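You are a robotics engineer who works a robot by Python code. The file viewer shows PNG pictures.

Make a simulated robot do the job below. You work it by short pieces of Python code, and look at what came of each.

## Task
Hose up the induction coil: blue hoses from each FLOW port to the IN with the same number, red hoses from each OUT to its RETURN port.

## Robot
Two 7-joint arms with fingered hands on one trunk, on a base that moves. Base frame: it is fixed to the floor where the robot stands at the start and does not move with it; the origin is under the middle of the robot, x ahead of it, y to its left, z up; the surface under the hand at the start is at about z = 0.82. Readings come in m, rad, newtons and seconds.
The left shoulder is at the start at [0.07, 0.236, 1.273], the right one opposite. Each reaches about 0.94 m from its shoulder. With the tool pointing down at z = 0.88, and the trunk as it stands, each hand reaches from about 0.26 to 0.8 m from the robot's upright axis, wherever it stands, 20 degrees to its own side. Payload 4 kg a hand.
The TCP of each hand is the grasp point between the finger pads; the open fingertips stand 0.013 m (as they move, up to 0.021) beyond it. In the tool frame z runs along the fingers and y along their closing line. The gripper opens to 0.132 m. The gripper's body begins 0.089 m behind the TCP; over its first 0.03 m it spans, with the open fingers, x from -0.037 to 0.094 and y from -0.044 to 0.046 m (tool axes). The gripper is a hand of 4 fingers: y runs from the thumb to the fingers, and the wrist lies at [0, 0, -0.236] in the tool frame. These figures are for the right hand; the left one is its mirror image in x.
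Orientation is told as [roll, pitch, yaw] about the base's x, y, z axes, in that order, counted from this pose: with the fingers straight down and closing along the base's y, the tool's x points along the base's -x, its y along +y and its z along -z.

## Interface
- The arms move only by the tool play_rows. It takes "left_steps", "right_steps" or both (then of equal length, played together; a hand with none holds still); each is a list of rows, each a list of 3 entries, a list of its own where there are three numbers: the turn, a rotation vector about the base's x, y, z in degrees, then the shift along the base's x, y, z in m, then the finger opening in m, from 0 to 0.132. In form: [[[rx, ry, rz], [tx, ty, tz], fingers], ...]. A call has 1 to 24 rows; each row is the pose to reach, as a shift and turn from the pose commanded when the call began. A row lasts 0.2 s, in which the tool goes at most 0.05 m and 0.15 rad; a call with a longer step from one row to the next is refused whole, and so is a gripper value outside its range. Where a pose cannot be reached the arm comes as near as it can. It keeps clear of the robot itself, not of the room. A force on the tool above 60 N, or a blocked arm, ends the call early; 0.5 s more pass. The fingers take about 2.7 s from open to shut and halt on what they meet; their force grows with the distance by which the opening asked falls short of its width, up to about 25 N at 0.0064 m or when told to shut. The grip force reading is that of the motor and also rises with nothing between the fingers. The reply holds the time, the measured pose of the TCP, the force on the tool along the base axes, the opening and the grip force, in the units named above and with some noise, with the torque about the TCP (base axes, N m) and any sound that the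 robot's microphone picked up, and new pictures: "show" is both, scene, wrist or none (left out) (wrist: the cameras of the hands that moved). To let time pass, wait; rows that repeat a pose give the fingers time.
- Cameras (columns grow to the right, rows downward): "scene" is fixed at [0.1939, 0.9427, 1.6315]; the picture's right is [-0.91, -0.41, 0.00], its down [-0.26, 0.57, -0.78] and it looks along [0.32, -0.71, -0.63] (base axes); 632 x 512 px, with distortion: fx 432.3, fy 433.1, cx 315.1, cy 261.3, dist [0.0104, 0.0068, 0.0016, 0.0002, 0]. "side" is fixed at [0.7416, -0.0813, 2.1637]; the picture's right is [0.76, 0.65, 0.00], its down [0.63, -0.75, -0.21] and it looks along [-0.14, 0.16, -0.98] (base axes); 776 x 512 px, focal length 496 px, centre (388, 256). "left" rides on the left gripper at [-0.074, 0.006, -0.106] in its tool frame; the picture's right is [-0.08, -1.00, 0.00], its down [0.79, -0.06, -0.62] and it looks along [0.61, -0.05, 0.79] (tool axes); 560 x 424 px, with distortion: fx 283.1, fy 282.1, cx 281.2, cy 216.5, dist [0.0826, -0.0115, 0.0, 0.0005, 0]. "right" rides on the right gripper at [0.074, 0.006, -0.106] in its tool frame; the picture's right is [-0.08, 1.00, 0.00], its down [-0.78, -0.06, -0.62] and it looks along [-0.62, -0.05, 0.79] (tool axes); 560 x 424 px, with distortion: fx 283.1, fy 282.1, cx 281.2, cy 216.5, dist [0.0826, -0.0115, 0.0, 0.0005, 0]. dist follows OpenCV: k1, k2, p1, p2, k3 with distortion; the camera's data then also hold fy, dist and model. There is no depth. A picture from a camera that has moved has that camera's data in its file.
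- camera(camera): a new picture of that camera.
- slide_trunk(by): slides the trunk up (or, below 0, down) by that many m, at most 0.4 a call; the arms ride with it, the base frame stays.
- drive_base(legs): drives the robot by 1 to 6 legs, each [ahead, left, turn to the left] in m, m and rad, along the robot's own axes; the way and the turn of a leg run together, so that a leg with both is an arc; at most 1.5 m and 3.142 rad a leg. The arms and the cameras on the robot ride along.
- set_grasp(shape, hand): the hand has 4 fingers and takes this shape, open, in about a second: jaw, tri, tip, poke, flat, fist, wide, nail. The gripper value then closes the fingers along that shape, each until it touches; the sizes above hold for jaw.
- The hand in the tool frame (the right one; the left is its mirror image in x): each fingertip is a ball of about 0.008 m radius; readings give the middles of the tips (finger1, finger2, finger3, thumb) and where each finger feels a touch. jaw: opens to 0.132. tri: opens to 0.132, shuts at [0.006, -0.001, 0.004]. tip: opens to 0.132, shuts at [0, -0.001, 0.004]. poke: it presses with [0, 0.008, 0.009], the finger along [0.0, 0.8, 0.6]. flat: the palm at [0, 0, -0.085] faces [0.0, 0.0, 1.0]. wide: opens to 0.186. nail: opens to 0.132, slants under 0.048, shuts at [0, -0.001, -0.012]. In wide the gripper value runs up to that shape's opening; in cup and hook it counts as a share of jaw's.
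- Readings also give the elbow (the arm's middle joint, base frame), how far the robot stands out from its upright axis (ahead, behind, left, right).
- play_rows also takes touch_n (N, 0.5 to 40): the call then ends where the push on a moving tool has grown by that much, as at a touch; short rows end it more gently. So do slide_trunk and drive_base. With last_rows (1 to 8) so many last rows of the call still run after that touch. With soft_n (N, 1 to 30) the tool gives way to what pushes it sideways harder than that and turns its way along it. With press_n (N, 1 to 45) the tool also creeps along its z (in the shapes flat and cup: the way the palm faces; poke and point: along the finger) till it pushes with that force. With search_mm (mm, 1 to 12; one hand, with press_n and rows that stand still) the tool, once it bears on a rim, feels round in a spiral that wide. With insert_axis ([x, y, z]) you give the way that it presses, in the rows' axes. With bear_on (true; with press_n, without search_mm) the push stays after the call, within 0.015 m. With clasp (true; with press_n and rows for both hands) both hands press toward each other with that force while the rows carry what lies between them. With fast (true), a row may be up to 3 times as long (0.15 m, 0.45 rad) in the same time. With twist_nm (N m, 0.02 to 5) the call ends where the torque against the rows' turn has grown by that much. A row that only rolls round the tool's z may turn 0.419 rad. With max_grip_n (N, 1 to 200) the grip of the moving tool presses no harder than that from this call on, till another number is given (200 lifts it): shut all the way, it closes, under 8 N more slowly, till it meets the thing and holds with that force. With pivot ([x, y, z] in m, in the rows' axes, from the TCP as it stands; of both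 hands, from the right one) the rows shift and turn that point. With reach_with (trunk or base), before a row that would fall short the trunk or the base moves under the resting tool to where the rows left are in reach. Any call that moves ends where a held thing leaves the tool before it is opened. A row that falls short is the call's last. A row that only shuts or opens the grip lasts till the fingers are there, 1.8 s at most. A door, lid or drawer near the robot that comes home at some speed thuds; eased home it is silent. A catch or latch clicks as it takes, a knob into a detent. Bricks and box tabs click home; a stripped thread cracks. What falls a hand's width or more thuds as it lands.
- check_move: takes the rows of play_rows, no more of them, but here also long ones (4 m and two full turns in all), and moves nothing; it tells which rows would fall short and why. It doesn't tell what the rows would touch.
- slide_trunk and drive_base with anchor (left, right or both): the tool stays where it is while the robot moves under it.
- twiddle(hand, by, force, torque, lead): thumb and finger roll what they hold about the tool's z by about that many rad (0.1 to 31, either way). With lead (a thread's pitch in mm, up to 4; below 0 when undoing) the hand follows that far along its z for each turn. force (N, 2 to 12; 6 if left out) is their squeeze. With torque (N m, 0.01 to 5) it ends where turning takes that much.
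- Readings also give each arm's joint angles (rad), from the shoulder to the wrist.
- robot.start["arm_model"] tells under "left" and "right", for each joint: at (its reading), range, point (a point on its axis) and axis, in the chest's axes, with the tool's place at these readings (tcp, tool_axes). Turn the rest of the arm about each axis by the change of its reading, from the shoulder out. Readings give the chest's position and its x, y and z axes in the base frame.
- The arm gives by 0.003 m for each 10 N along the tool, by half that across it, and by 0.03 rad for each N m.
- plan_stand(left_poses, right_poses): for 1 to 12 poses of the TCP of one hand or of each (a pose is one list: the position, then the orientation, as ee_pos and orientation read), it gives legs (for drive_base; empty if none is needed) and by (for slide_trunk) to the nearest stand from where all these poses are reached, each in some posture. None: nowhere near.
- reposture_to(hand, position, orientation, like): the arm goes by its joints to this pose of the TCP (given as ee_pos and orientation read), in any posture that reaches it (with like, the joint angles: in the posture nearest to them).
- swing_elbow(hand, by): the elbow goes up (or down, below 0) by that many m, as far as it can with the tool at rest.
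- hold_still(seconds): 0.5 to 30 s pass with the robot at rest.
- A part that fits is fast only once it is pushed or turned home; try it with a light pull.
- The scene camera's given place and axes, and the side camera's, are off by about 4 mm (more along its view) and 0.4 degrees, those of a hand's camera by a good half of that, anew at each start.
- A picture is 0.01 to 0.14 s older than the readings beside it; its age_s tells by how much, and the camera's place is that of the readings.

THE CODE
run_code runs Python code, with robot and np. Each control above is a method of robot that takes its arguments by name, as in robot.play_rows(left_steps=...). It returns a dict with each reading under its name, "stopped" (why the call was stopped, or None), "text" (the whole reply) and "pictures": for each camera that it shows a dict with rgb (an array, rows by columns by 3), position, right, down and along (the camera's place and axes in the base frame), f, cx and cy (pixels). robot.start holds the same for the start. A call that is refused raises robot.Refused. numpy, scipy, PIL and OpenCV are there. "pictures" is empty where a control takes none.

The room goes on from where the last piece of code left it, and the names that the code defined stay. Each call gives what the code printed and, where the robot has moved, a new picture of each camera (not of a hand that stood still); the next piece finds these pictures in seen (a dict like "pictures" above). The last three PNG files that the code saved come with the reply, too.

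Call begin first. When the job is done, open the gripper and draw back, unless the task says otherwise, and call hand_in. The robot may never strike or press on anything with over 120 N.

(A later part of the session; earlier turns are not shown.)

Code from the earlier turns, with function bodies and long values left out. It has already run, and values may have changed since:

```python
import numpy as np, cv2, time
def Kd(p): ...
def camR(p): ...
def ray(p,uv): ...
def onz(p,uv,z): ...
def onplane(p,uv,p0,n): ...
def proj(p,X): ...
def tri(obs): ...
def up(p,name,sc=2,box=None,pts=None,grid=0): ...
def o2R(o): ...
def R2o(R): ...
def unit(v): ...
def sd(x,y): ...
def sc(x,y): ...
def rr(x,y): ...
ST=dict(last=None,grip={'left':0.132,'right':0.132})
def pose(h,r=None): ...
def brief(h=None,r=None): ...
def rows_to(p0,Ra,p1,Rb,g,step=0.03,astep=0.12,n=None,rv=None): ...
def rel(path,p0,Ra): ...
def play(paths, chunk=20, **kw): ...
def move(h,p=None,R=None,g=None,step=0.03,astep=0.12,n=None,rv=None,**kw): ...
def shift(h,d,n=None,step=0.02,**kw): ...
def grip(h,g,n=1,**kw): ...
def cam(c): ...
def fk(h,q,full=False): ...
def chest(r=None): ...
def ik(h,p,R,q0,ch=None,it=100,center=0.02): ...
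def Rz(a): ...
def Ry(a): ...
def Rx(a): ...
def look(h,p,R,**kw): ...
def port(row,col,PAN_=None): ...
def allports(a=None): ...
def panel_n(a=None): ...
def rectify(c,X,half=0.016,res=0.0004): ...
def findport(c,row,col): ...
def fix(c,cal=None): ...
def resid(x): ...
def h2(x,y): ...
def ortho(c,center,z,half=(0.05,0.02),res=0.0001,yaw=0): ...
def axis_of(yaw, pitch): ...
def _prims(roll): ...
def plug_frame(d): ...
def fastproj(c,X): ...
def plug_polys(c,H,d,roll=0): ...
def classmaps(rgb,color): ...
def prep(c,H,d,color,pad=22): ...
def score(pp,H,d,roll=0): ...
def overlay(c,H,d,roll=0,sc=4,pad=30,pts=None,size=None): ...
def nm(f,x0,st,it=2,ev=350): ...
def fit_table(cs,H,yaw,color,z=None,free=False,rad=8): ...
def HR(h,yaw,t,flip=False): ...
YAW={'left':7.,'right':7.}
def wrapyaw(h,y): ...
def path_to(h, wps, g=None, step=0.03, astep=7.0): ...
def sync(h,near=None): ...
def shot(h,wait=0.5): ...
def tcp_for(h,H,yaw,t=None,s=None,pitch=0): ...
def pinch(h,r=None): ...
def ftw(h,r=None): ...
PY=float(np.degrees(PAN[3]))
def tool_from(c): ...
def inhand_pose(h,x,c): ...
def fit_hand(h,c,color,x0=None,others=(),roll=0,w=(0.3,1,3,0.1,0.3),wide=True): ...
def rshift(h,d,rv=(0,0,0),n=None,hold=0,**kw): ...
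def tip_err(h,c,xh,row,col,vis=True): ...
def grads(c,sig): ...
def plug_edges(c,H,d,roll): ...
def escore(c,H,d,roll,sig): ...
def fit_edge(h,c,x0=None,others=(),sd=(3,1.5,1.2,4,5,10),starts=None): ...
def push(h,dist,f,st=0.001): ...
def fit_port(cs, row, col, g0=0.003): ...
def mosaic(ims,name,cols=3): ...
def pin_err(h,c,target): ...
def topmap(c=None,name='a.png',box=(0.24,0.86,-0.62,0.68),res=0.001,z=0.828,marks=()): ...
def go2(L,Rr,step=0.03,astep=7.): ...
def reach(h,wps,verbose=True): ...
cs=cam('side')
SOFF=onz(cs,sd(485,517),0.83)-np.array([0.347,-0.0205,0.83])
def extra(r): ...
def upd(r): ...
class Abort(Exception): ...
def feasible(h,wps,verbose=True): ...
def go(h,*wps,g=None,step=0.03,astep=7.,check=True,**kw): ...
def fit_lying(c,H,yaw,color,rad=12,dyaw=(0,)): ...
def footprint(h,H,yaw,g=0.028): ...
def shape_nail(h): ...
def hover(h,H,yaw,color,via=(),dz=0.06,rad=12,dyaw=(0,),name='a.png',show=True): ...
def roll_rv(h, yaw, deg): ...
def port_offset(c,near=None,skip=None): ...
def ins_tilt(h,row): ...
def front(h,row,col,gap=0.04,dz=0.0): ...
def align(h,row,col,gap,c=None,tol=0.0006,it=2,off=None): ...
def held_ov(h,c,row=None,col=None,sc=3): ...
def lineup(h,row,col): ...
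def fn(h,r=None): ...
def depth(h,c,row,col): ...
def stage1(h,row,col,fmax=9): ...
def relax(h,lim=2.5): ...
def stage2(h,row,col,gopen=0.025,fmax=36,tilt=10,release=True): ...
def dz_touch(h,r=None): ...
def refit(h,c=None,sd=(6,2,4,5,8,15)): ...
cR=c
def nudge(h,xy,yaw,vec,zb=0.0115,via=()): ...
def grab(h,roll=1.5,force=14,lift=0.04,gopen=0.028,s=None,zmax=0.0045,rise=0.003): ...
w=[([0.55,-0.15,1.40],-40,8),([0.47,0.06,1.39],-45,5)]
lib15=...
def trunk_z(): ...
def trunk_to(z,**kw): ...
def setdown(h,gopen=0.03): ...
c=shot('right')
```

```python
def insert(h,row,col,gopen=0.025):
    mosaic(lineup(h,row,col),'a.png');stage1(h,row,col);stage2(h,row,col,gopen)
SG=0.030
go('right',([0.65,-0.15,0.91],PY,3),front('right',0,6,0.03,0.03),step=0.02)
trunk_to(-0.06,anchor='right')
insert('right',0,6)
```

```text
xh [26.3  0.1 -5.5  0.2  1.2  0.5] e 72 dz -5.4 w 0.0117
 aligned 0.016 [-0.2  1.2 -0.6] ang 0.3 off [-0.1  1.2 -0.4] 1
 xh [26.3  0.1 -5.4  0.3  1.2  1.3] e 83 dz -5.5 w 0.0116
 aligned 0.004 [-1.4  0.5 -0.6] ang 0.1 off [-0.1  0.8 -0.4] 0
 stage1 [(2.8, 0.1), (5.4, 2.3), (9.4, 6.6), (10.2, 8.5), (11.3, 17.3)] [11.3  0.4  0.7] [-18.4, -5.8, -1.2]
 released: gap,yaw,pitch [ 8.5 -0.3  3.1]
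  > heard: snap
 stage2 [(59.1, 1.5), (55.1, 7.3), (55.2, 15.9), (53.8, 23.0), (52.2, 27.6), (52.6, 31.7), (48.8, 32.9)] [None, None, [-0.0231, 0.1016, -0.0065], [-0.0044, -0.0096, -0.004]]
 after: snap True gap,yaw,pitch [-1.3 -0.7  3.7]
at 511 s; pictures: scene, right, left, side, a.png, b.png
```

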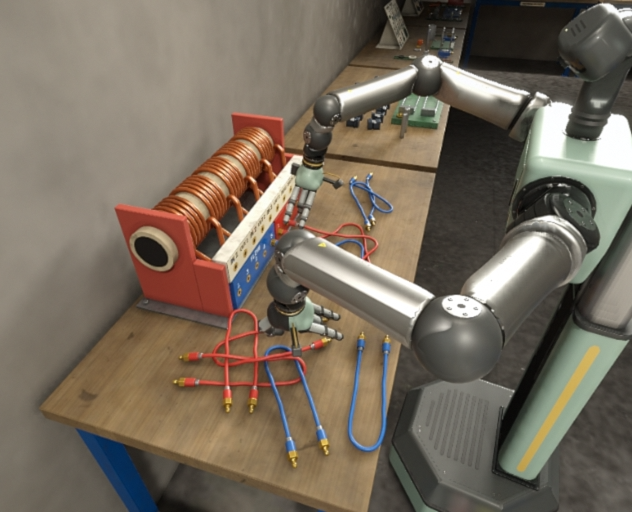

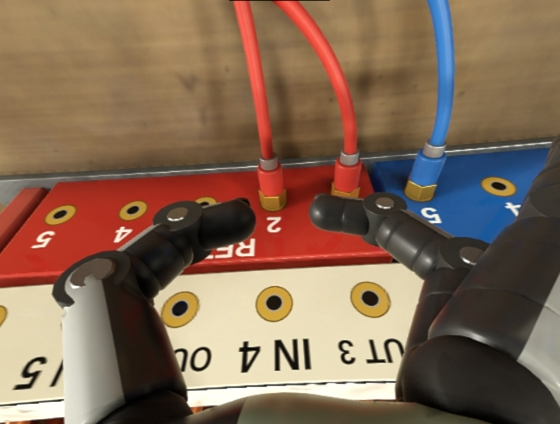

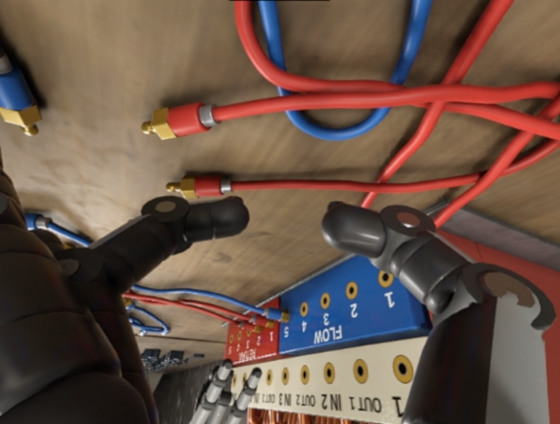

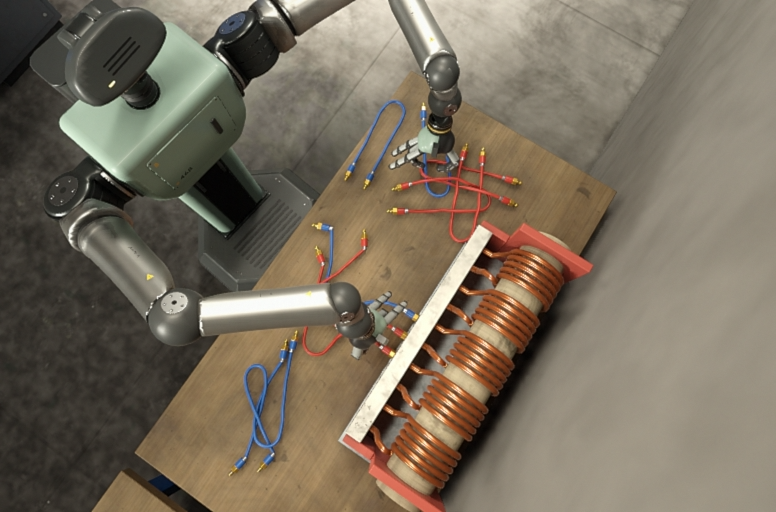

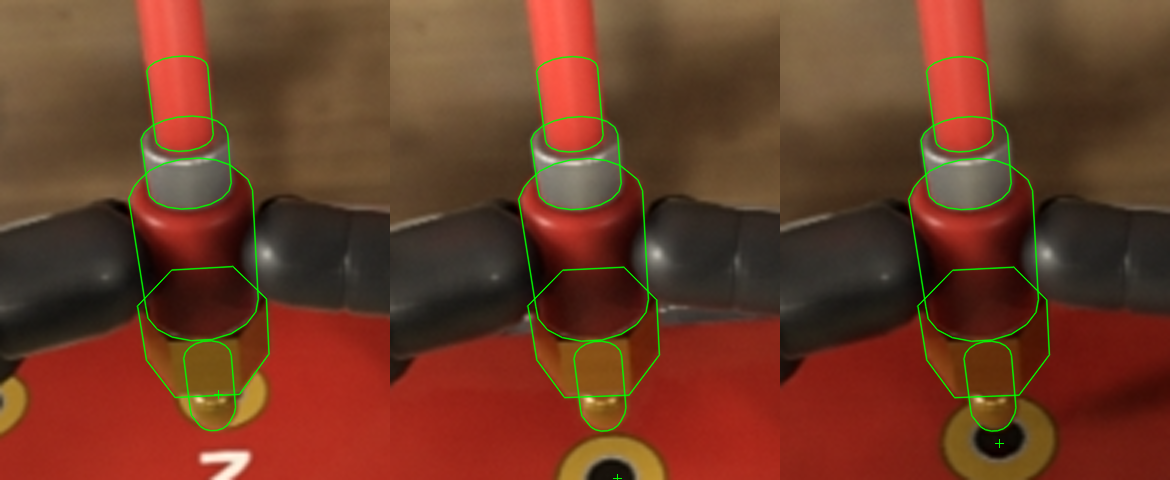

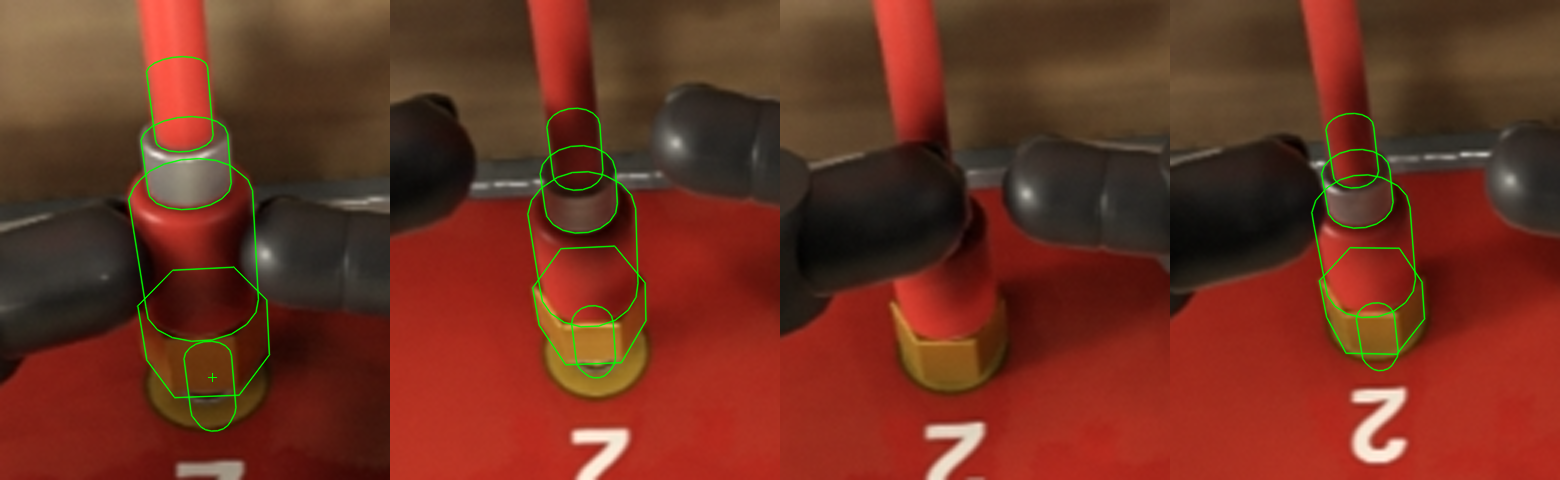

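```python
src=open('lib12.py').read()
src=src.replace("Rw=HR(h,PY,tilt)\n","Rw=Rot.from_rotvec(roll_rv(h,PY,roll),degrees=True).as_matrix()@HR(h,PY,tilt)\n").replace("release=True):","release=True,roll=5):")
open('lib12.py','w').write(src);exec(src)
go('right',([0.62,-0.15,0.98],PY,3));trunk_to(0.0)
upd(robot.set_grasp(shape='wide',hand='left'));ST['grip']['left']=0.186
upd(robot.set_grasp(shape='wide',hand='right'));ST['grip']['right']=0.186
ST['grip']['left']=ST['grip']['right']=0.18
go('left',([0.56,0.41,1.0],-10,-25));cL=shot('left')
go('right',([0.56,-0.35,0.98],5,-25));cR=shot('right')
topmap(cL,'a.png',box=(0.30,0.78,0.15,0.66),res=0.0004);topmap(cR,'b.png',box=(0.40,0.72,-0.60,-0.1),res=0.0004)
```

```text
SHORT left ['row 5 (row 5: joint 3, 5 at its end (1 is at the shoulder); short by 0.007 m and 0.105 rad; another posture of the arm reaches the last pose; with reach_with the robot looks for a place from which the rows are in reach)']
Traceback (most recent call last):
  File "code54", line 9, in <module>
    go('left',([0.56,0.41,1.0],-10,-25));cL=shot('left')
    ~~^^^^^^^^^^^^^^^^^^^^^^^^^^^^^^^^^^
Abort: path
at 516 s; pictures: scene, right, left, side
```

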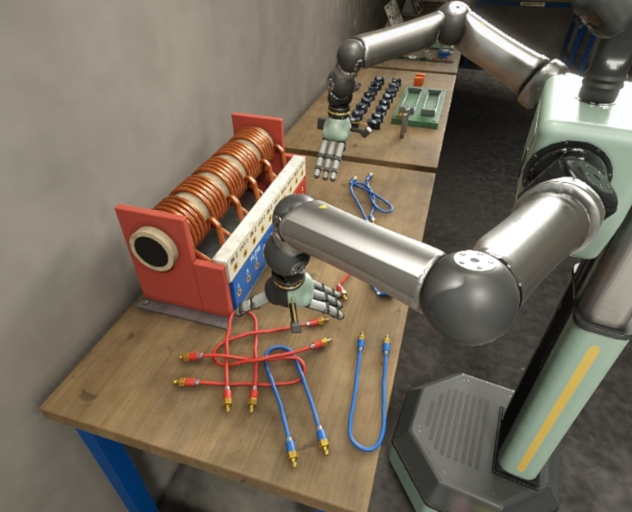

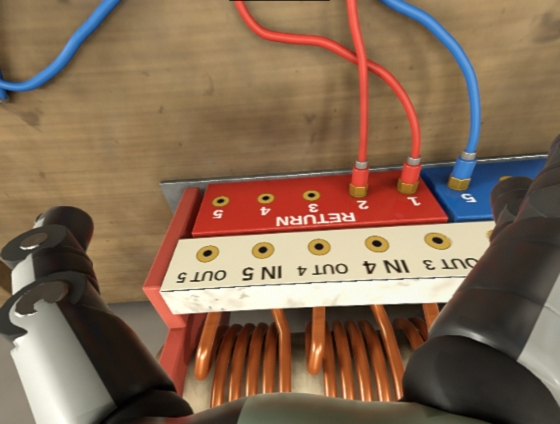

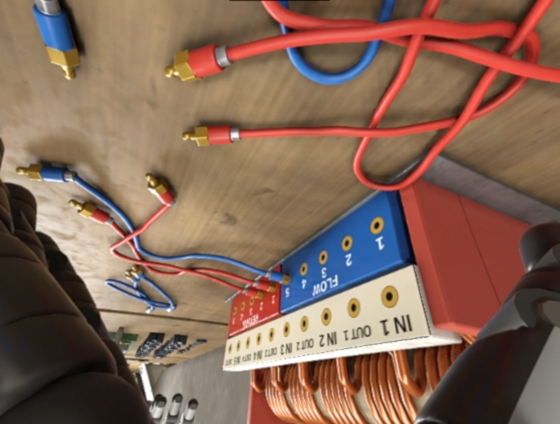

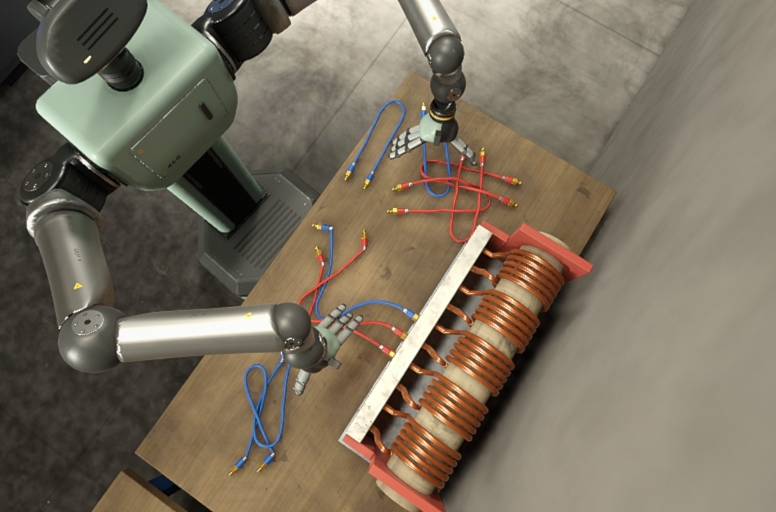

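```python
go('left',([0.53,0.42,0.98],0,-10));cL=shot('left')
go('right',([0.52,-0.35,0.96],5,-10));cR=shot('right')
topmap(cL,'a.png',box=(0.36,0.76,0.2,0.64),res=0.0004);topmap(cR,'b.png',box=(0.42,0.70,-0.58,-0.12),res=0.0004)
```

```text
at 522 s; pictures: scene, right, left, side, a.png, b.png
```

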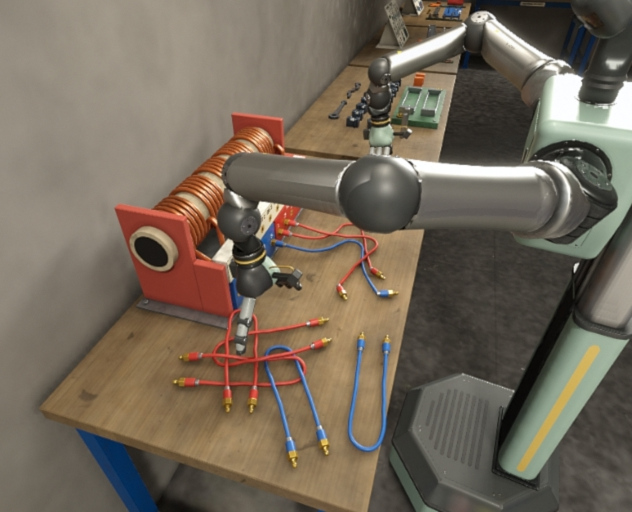

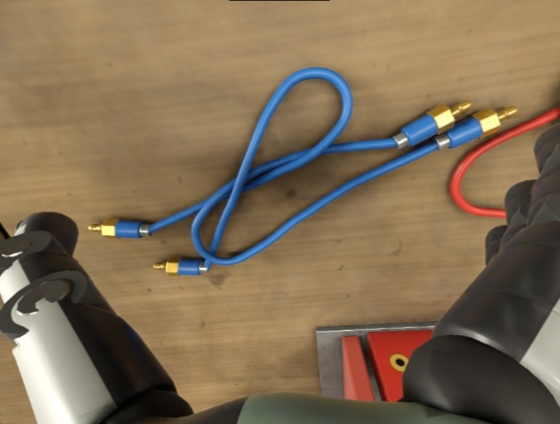

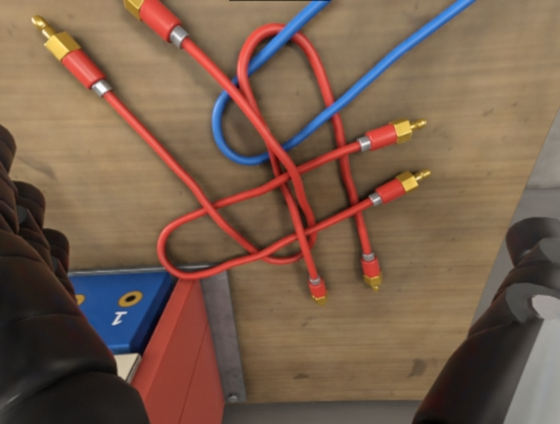

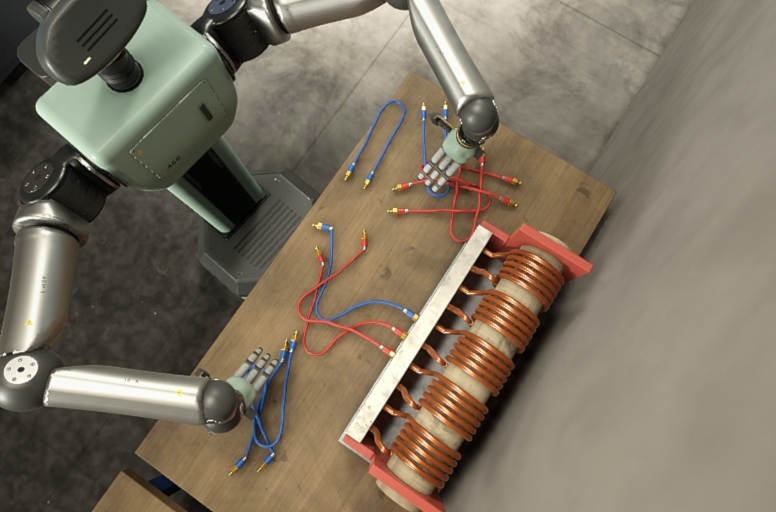

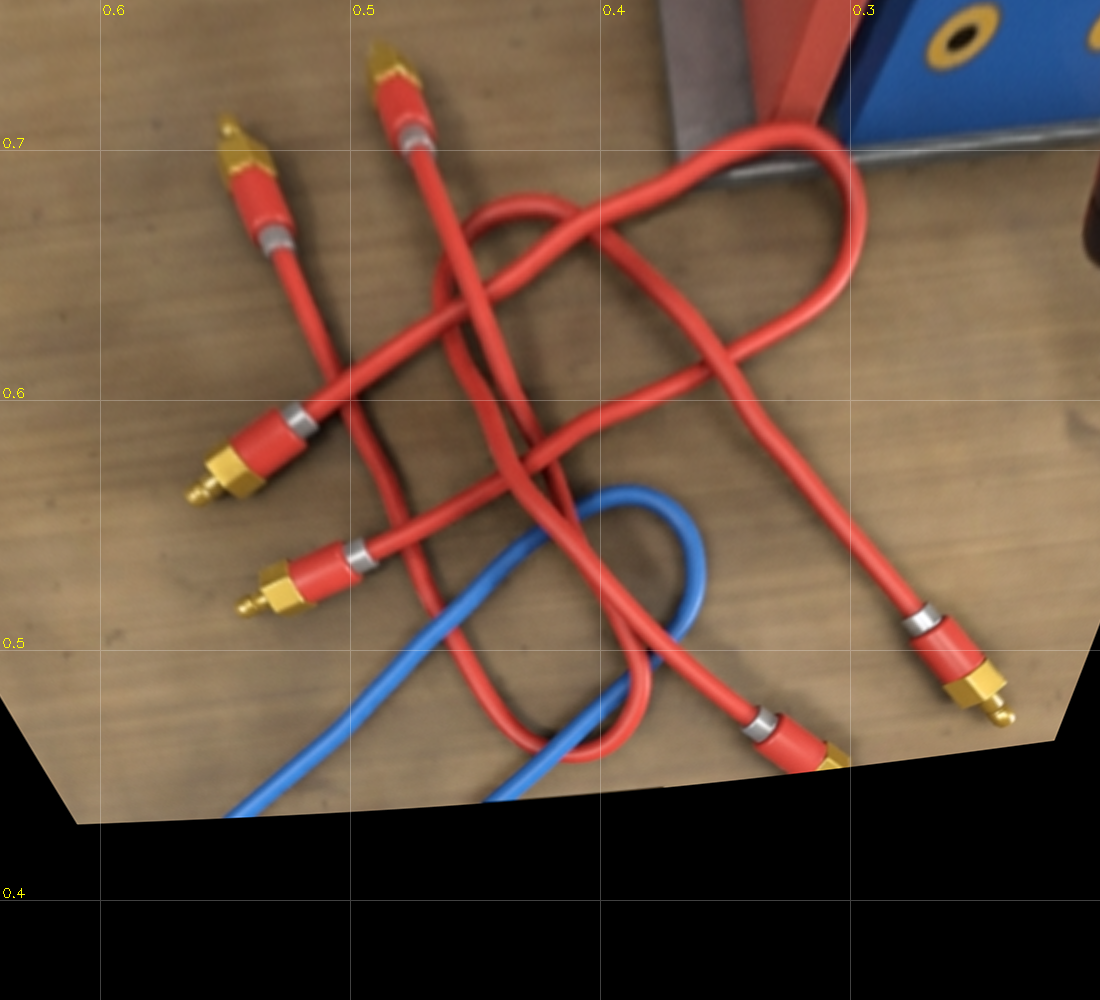

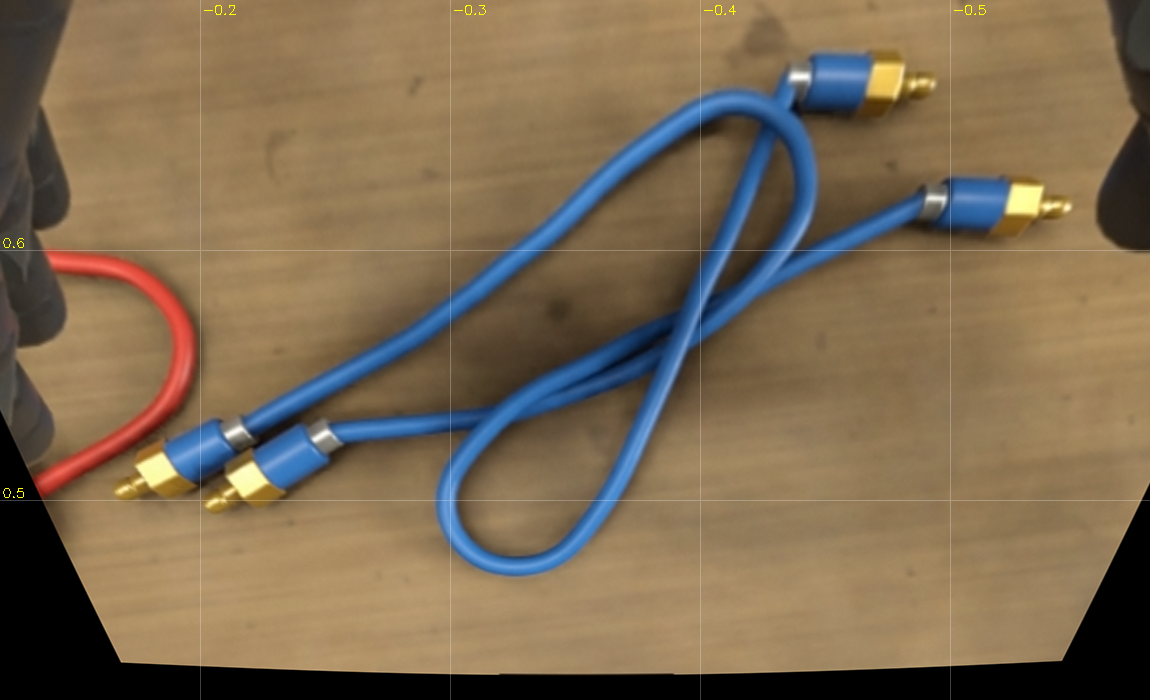

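```python
src=open('lib14.py').read().replace("rise=0.003","rise=0.005");open('lib14.py','w').write(src);exec(src)
go('left',([0.50,0.36,1.02],-20,10));shape_nail('left');grip('left',0.028)
shape_nail('right')
f=hover('right',[0.618,-0.537],-90,'blue')
```

```text
hover [ 0.6166 -0.528   0.8289] yaw -90.8 pitch -2.1 roll 16.7 v 1424 e 80
at 534 s; pictures: scene, right, left, side, a.png
```

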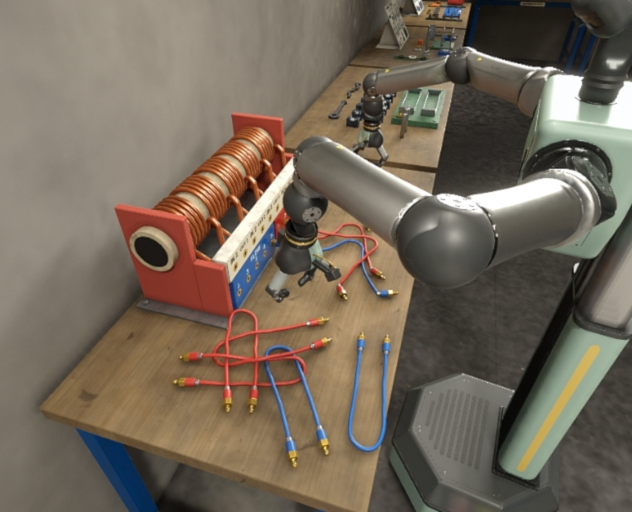

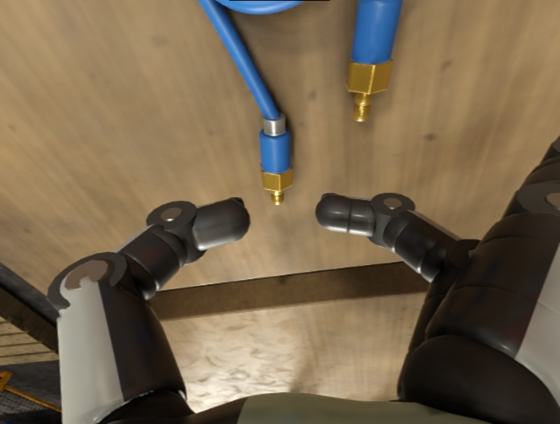

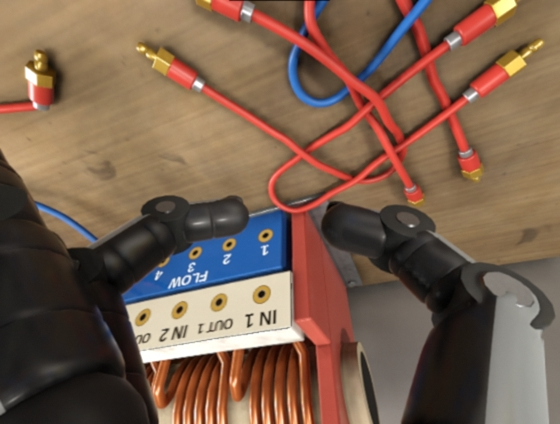

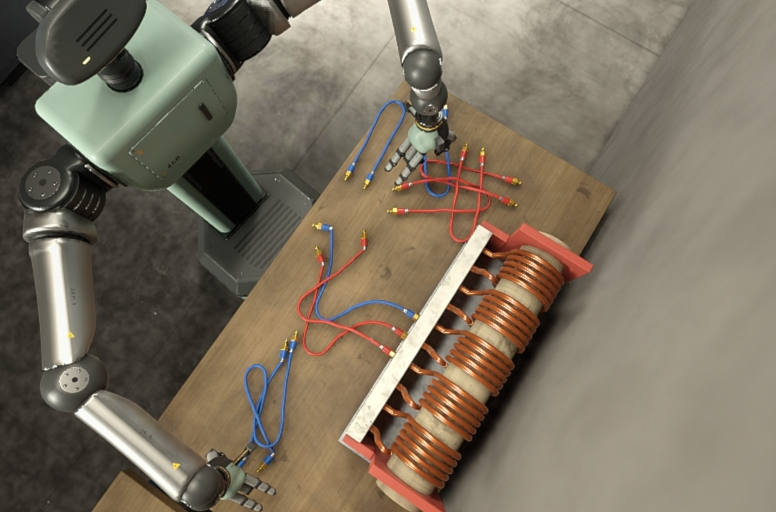

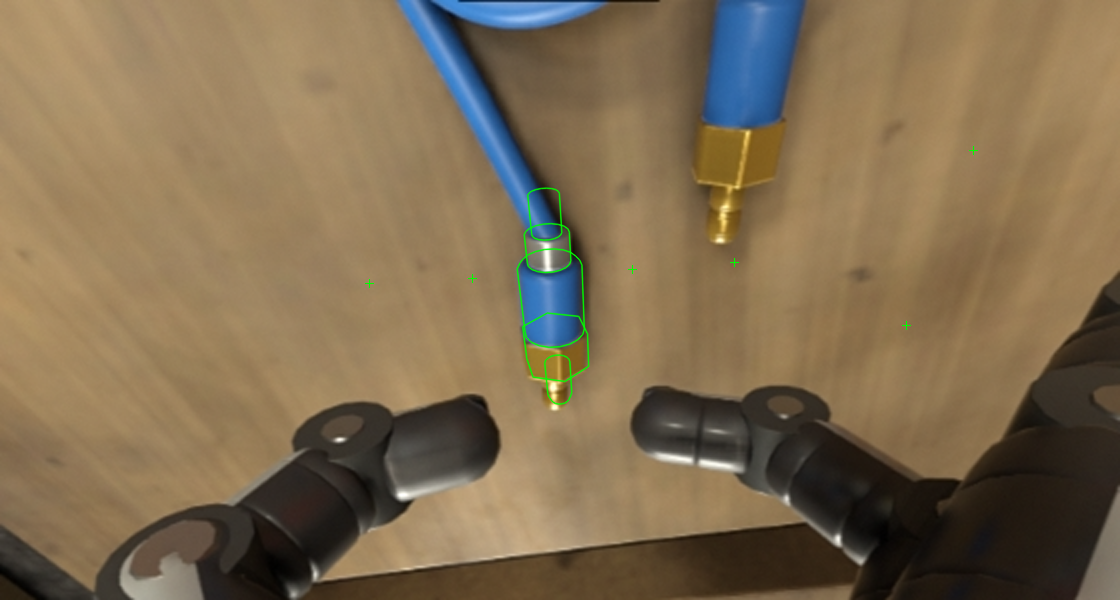

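```python
xh=grab('right');y=YAW['right']
go('right',([0.57,-0.60,0.88],y,3),([0.52,-0.64,0.95],y,3),step=0.012)
c1_=cam('side')
go('right',([0.50,-0.60,1.08],y+30,5),step=0.012);refit('right')
mosaic([up(k,None,4,(170,310,340,512)) for k in (c1_,cam('side'))],'a.png')
```

```text
down: ball height -0.9 mm [0.1, -0.8, 4.2] [None, None, None, [0.0019, -0.0227, -0.0032]]
 open: xh [31.1 -0.2 -4.2 -1.3 -0.7 18.6] e 109 True
 shut 0.0141 [-0.6, -0.8, -0.3] ([0.0007, 0.0085, -0.008], [-0.0002, -0.0111, -0.009])
 xh [28.1 -0.2 -6.8  0.4  1.   0.5] e 106 dz -6.8 w 0.0095
 xh [28.  -0.3 -6.9  0.   1.4  0.1] e 111 dz -6.9 w 0.0091
at 555 s; pictures: scene, right, side, b.png, a.png
```

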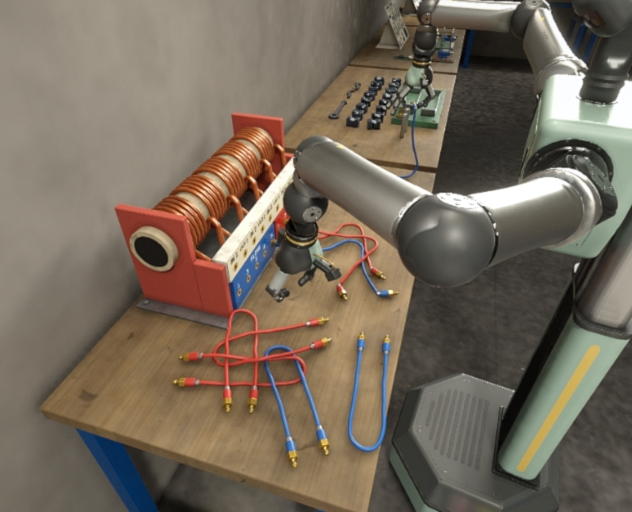

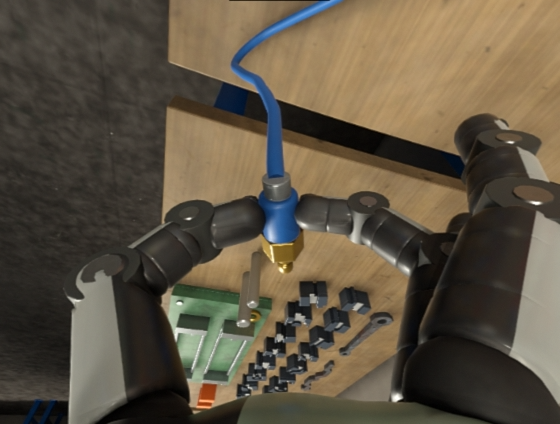

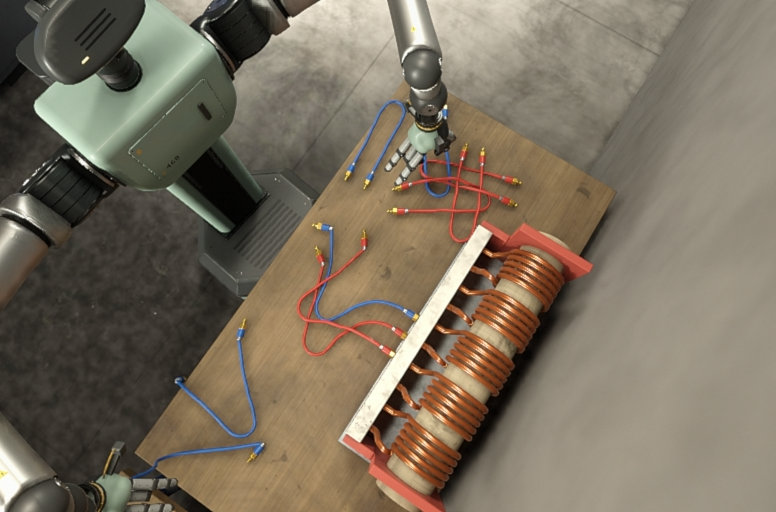

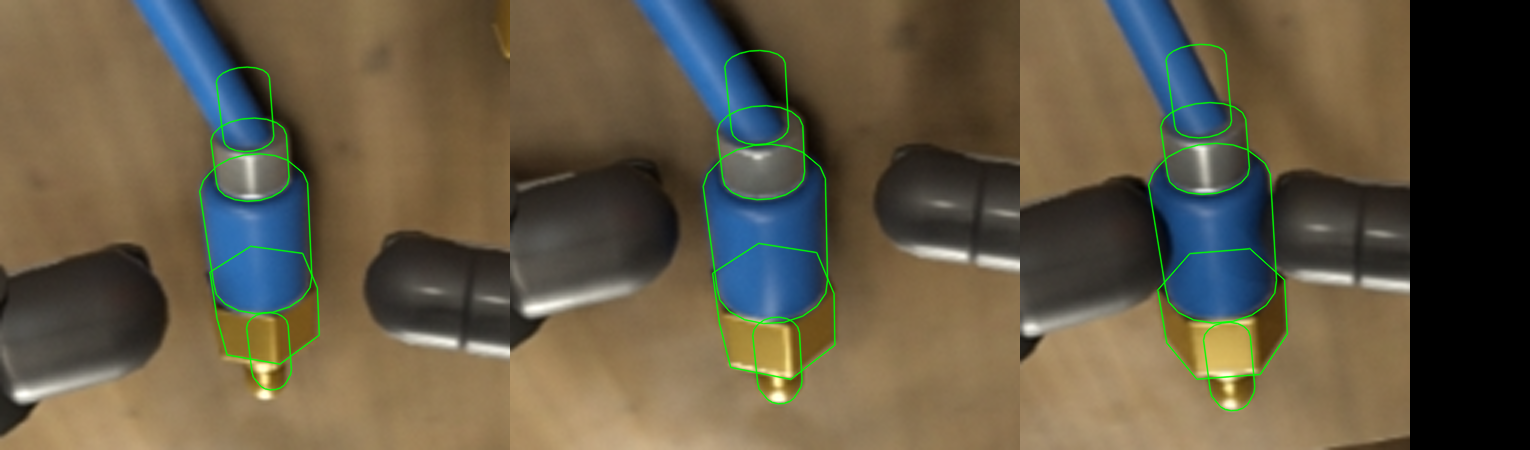

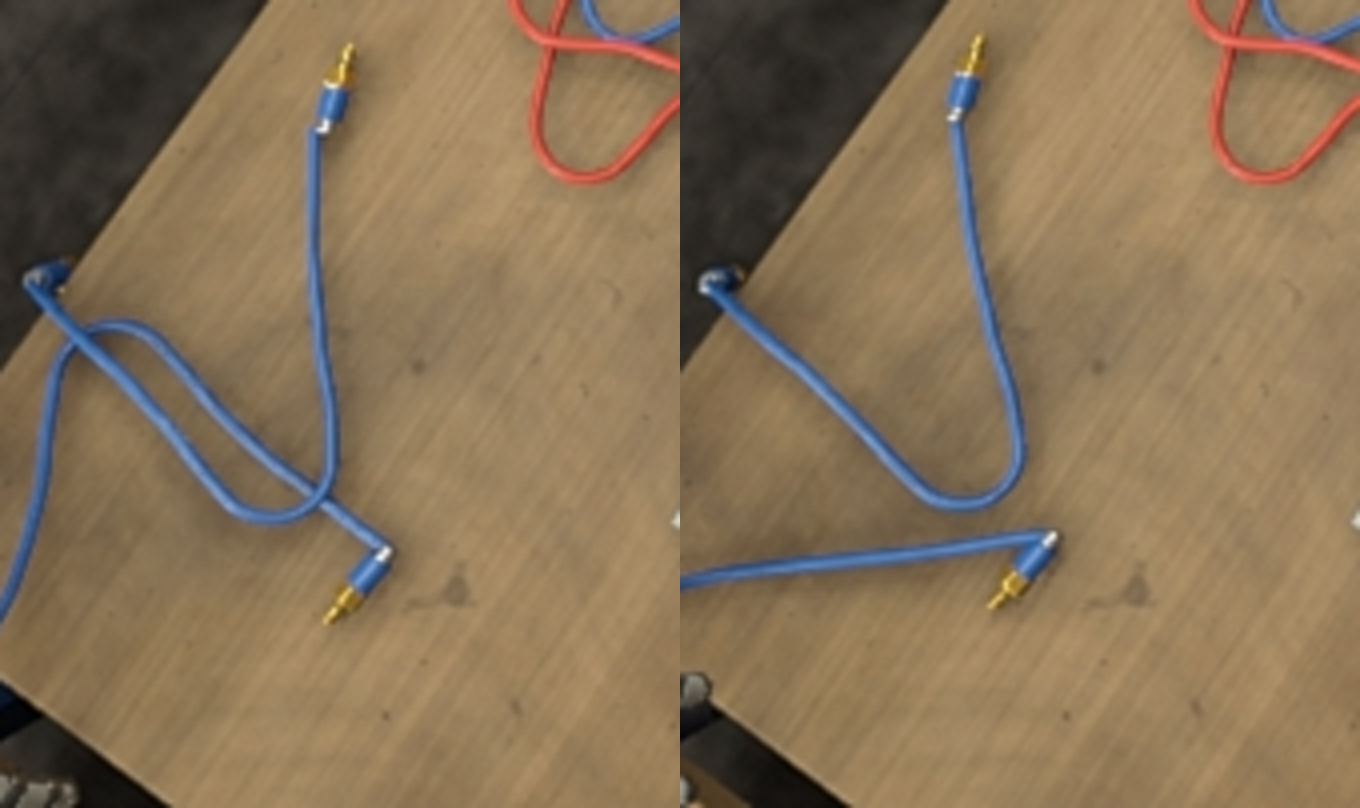

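```python
go('right',([0.62,-0.55,1.08],-20,3),([0.69,-0.40,1.0],30,3),([0.69,-0.31,0.87],55,3),step=0.025)
setdown('right')
go('right',([0.55,-0.25,1.0],60,3))
cs=cam('side');topmap(cs,'a.png',box=(0.26,0.82,-0.68,0.2),res=0.0008)
```

```text
set down at [0.6889, -0.3092, 0.8296] True
at 572 s; pictures: scene, right, side, a.png
```

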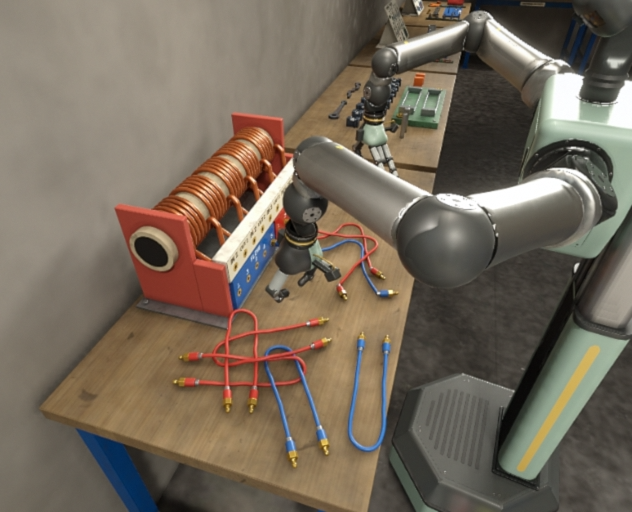

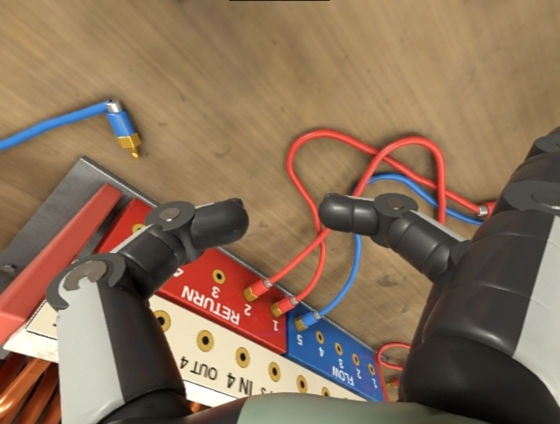

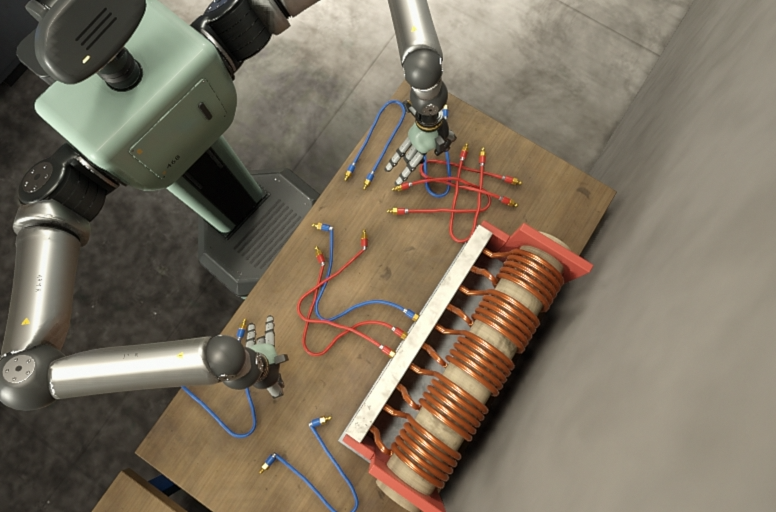

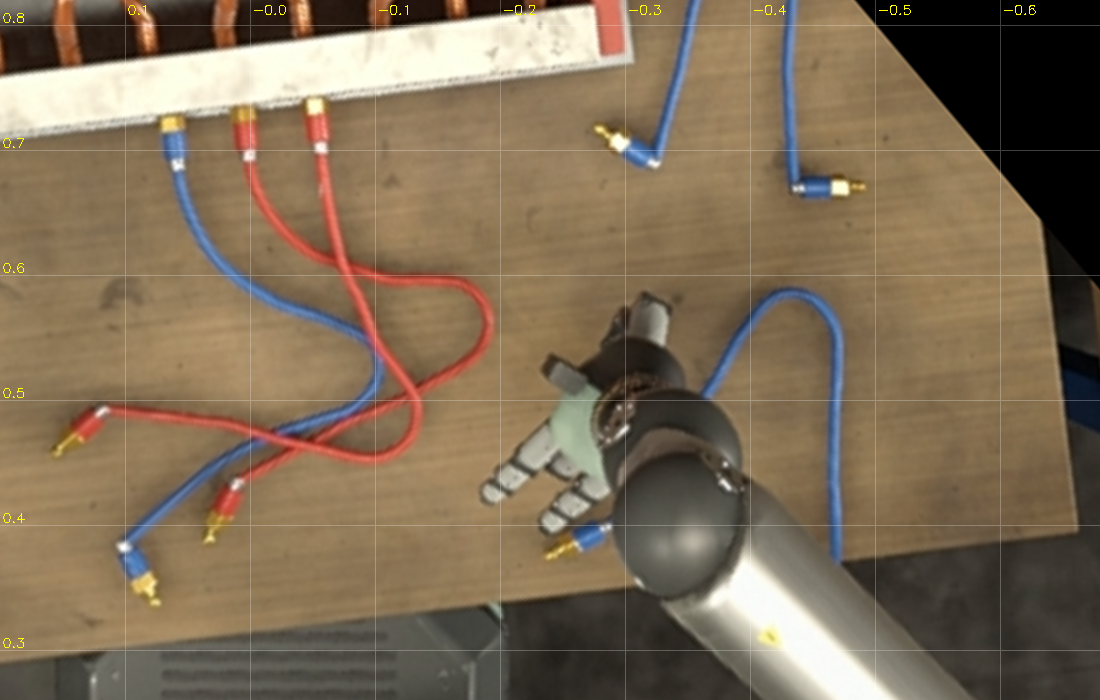

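```python
f=hover('right',[0.382,-0.252],115,'blue',show=False)
xh=grab('right');y=YAW['right']
go('right',([0.50,-0.28,0.95],y,3),([0.58,-0.30,1.10],y-20,5),step=0.015);refit('right');brief('right')
```

```text
hover [ 0.3797 -0.2481  0.8294] yaw 116.4 pitch 1.5 roll -13.8 v 1266 e 71
down: ball height -1.2 mm [-0.9, -0.3, 3.0] [None, None, None, [0.0008, -0.0218, -0.0042]]
 open: xh [ 29.4  -0.1  -4.6  -0.1  -1.1 -13. ] e 103 True
 shut 0.014 [0.4, -0.5, 1.4] ([0.0016, 0.0072, -0.0089], [0.0001, -0.0107, -0.009])
 xh [28.7 -0.3 -6.5 -0.9  0.1  2. ] e 111 dz -6.4 w 0.0108
 xh [28.2 -0.5 -6.2 -0.5  0.2  3.1] e 72 dz -6.1 w 0.0104
right p [0.5801, -0.3007, 1.0995] o [ 0.  -5.  96.8] F [-0.5, 0.0, -1.0] T [0.01, 0.03, -0.02] w 0.0104 gf 13.7 q [ 2.23  0.69 -2.24  1.53 -1.32  0.57 -0.94]
at 595 s; pictures: scene, right, side, b.png
```

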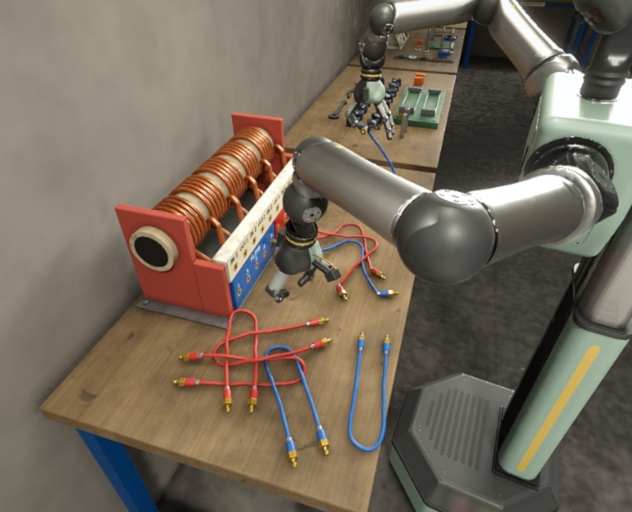

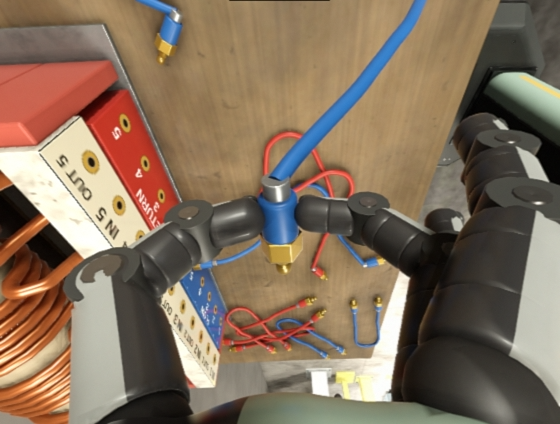

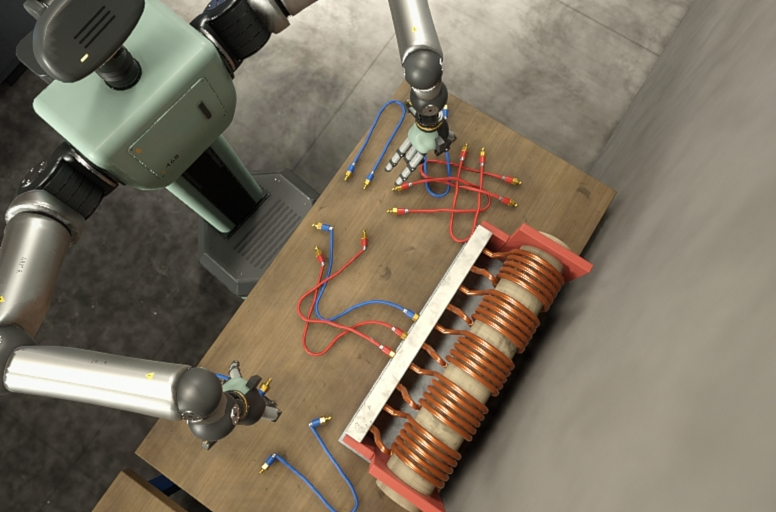

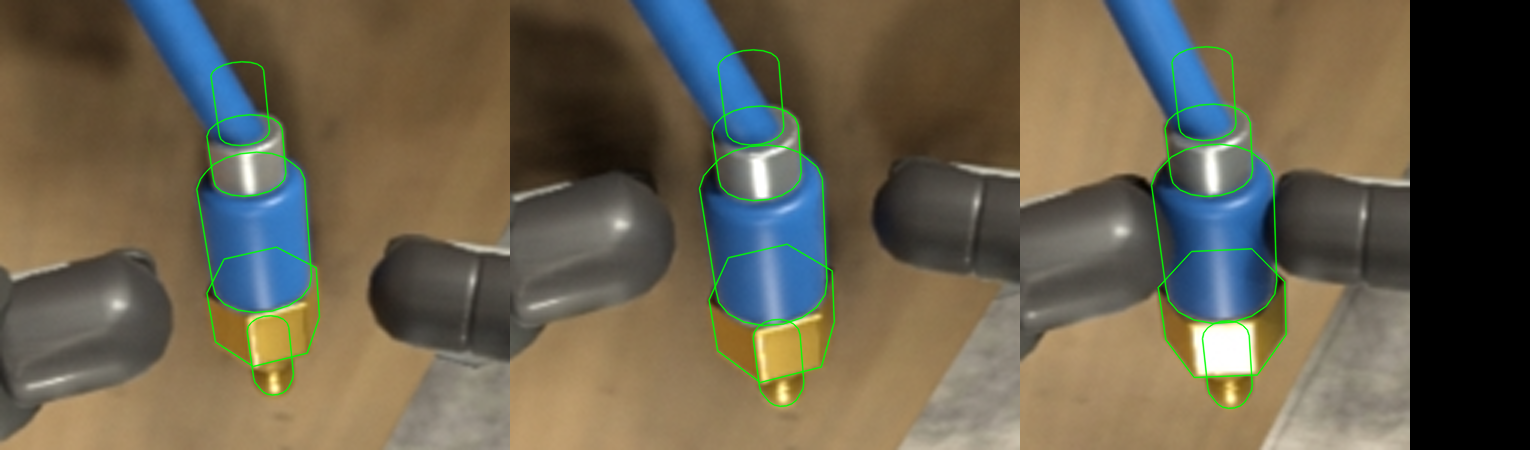

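```python
go('right',([0.58,-0.27,1.15],60,8),step=0.015)
r=upd(robot.slide_trunk(by=0.18,touch_n=3));extra(r);brief('right')
go('left',([0.50,0.33,1.12],-70,25))
c=shot('left');up(np.rot90(c['rgb'],2),'a.png',2)
```

```text
right p [0.5793, -0.2683, 1.331] o [-0.1 -7.8 60.1] F [0.2, 0.4, -0.8] T [0.02, -0.01, 0.01] w 0.0104 gf 14.1 q [ 2.32  0.7  -2.18  1.6  -1.32  0.58 -0.21]
at 615 s; pictures: scene, right, left, side, a.png
```

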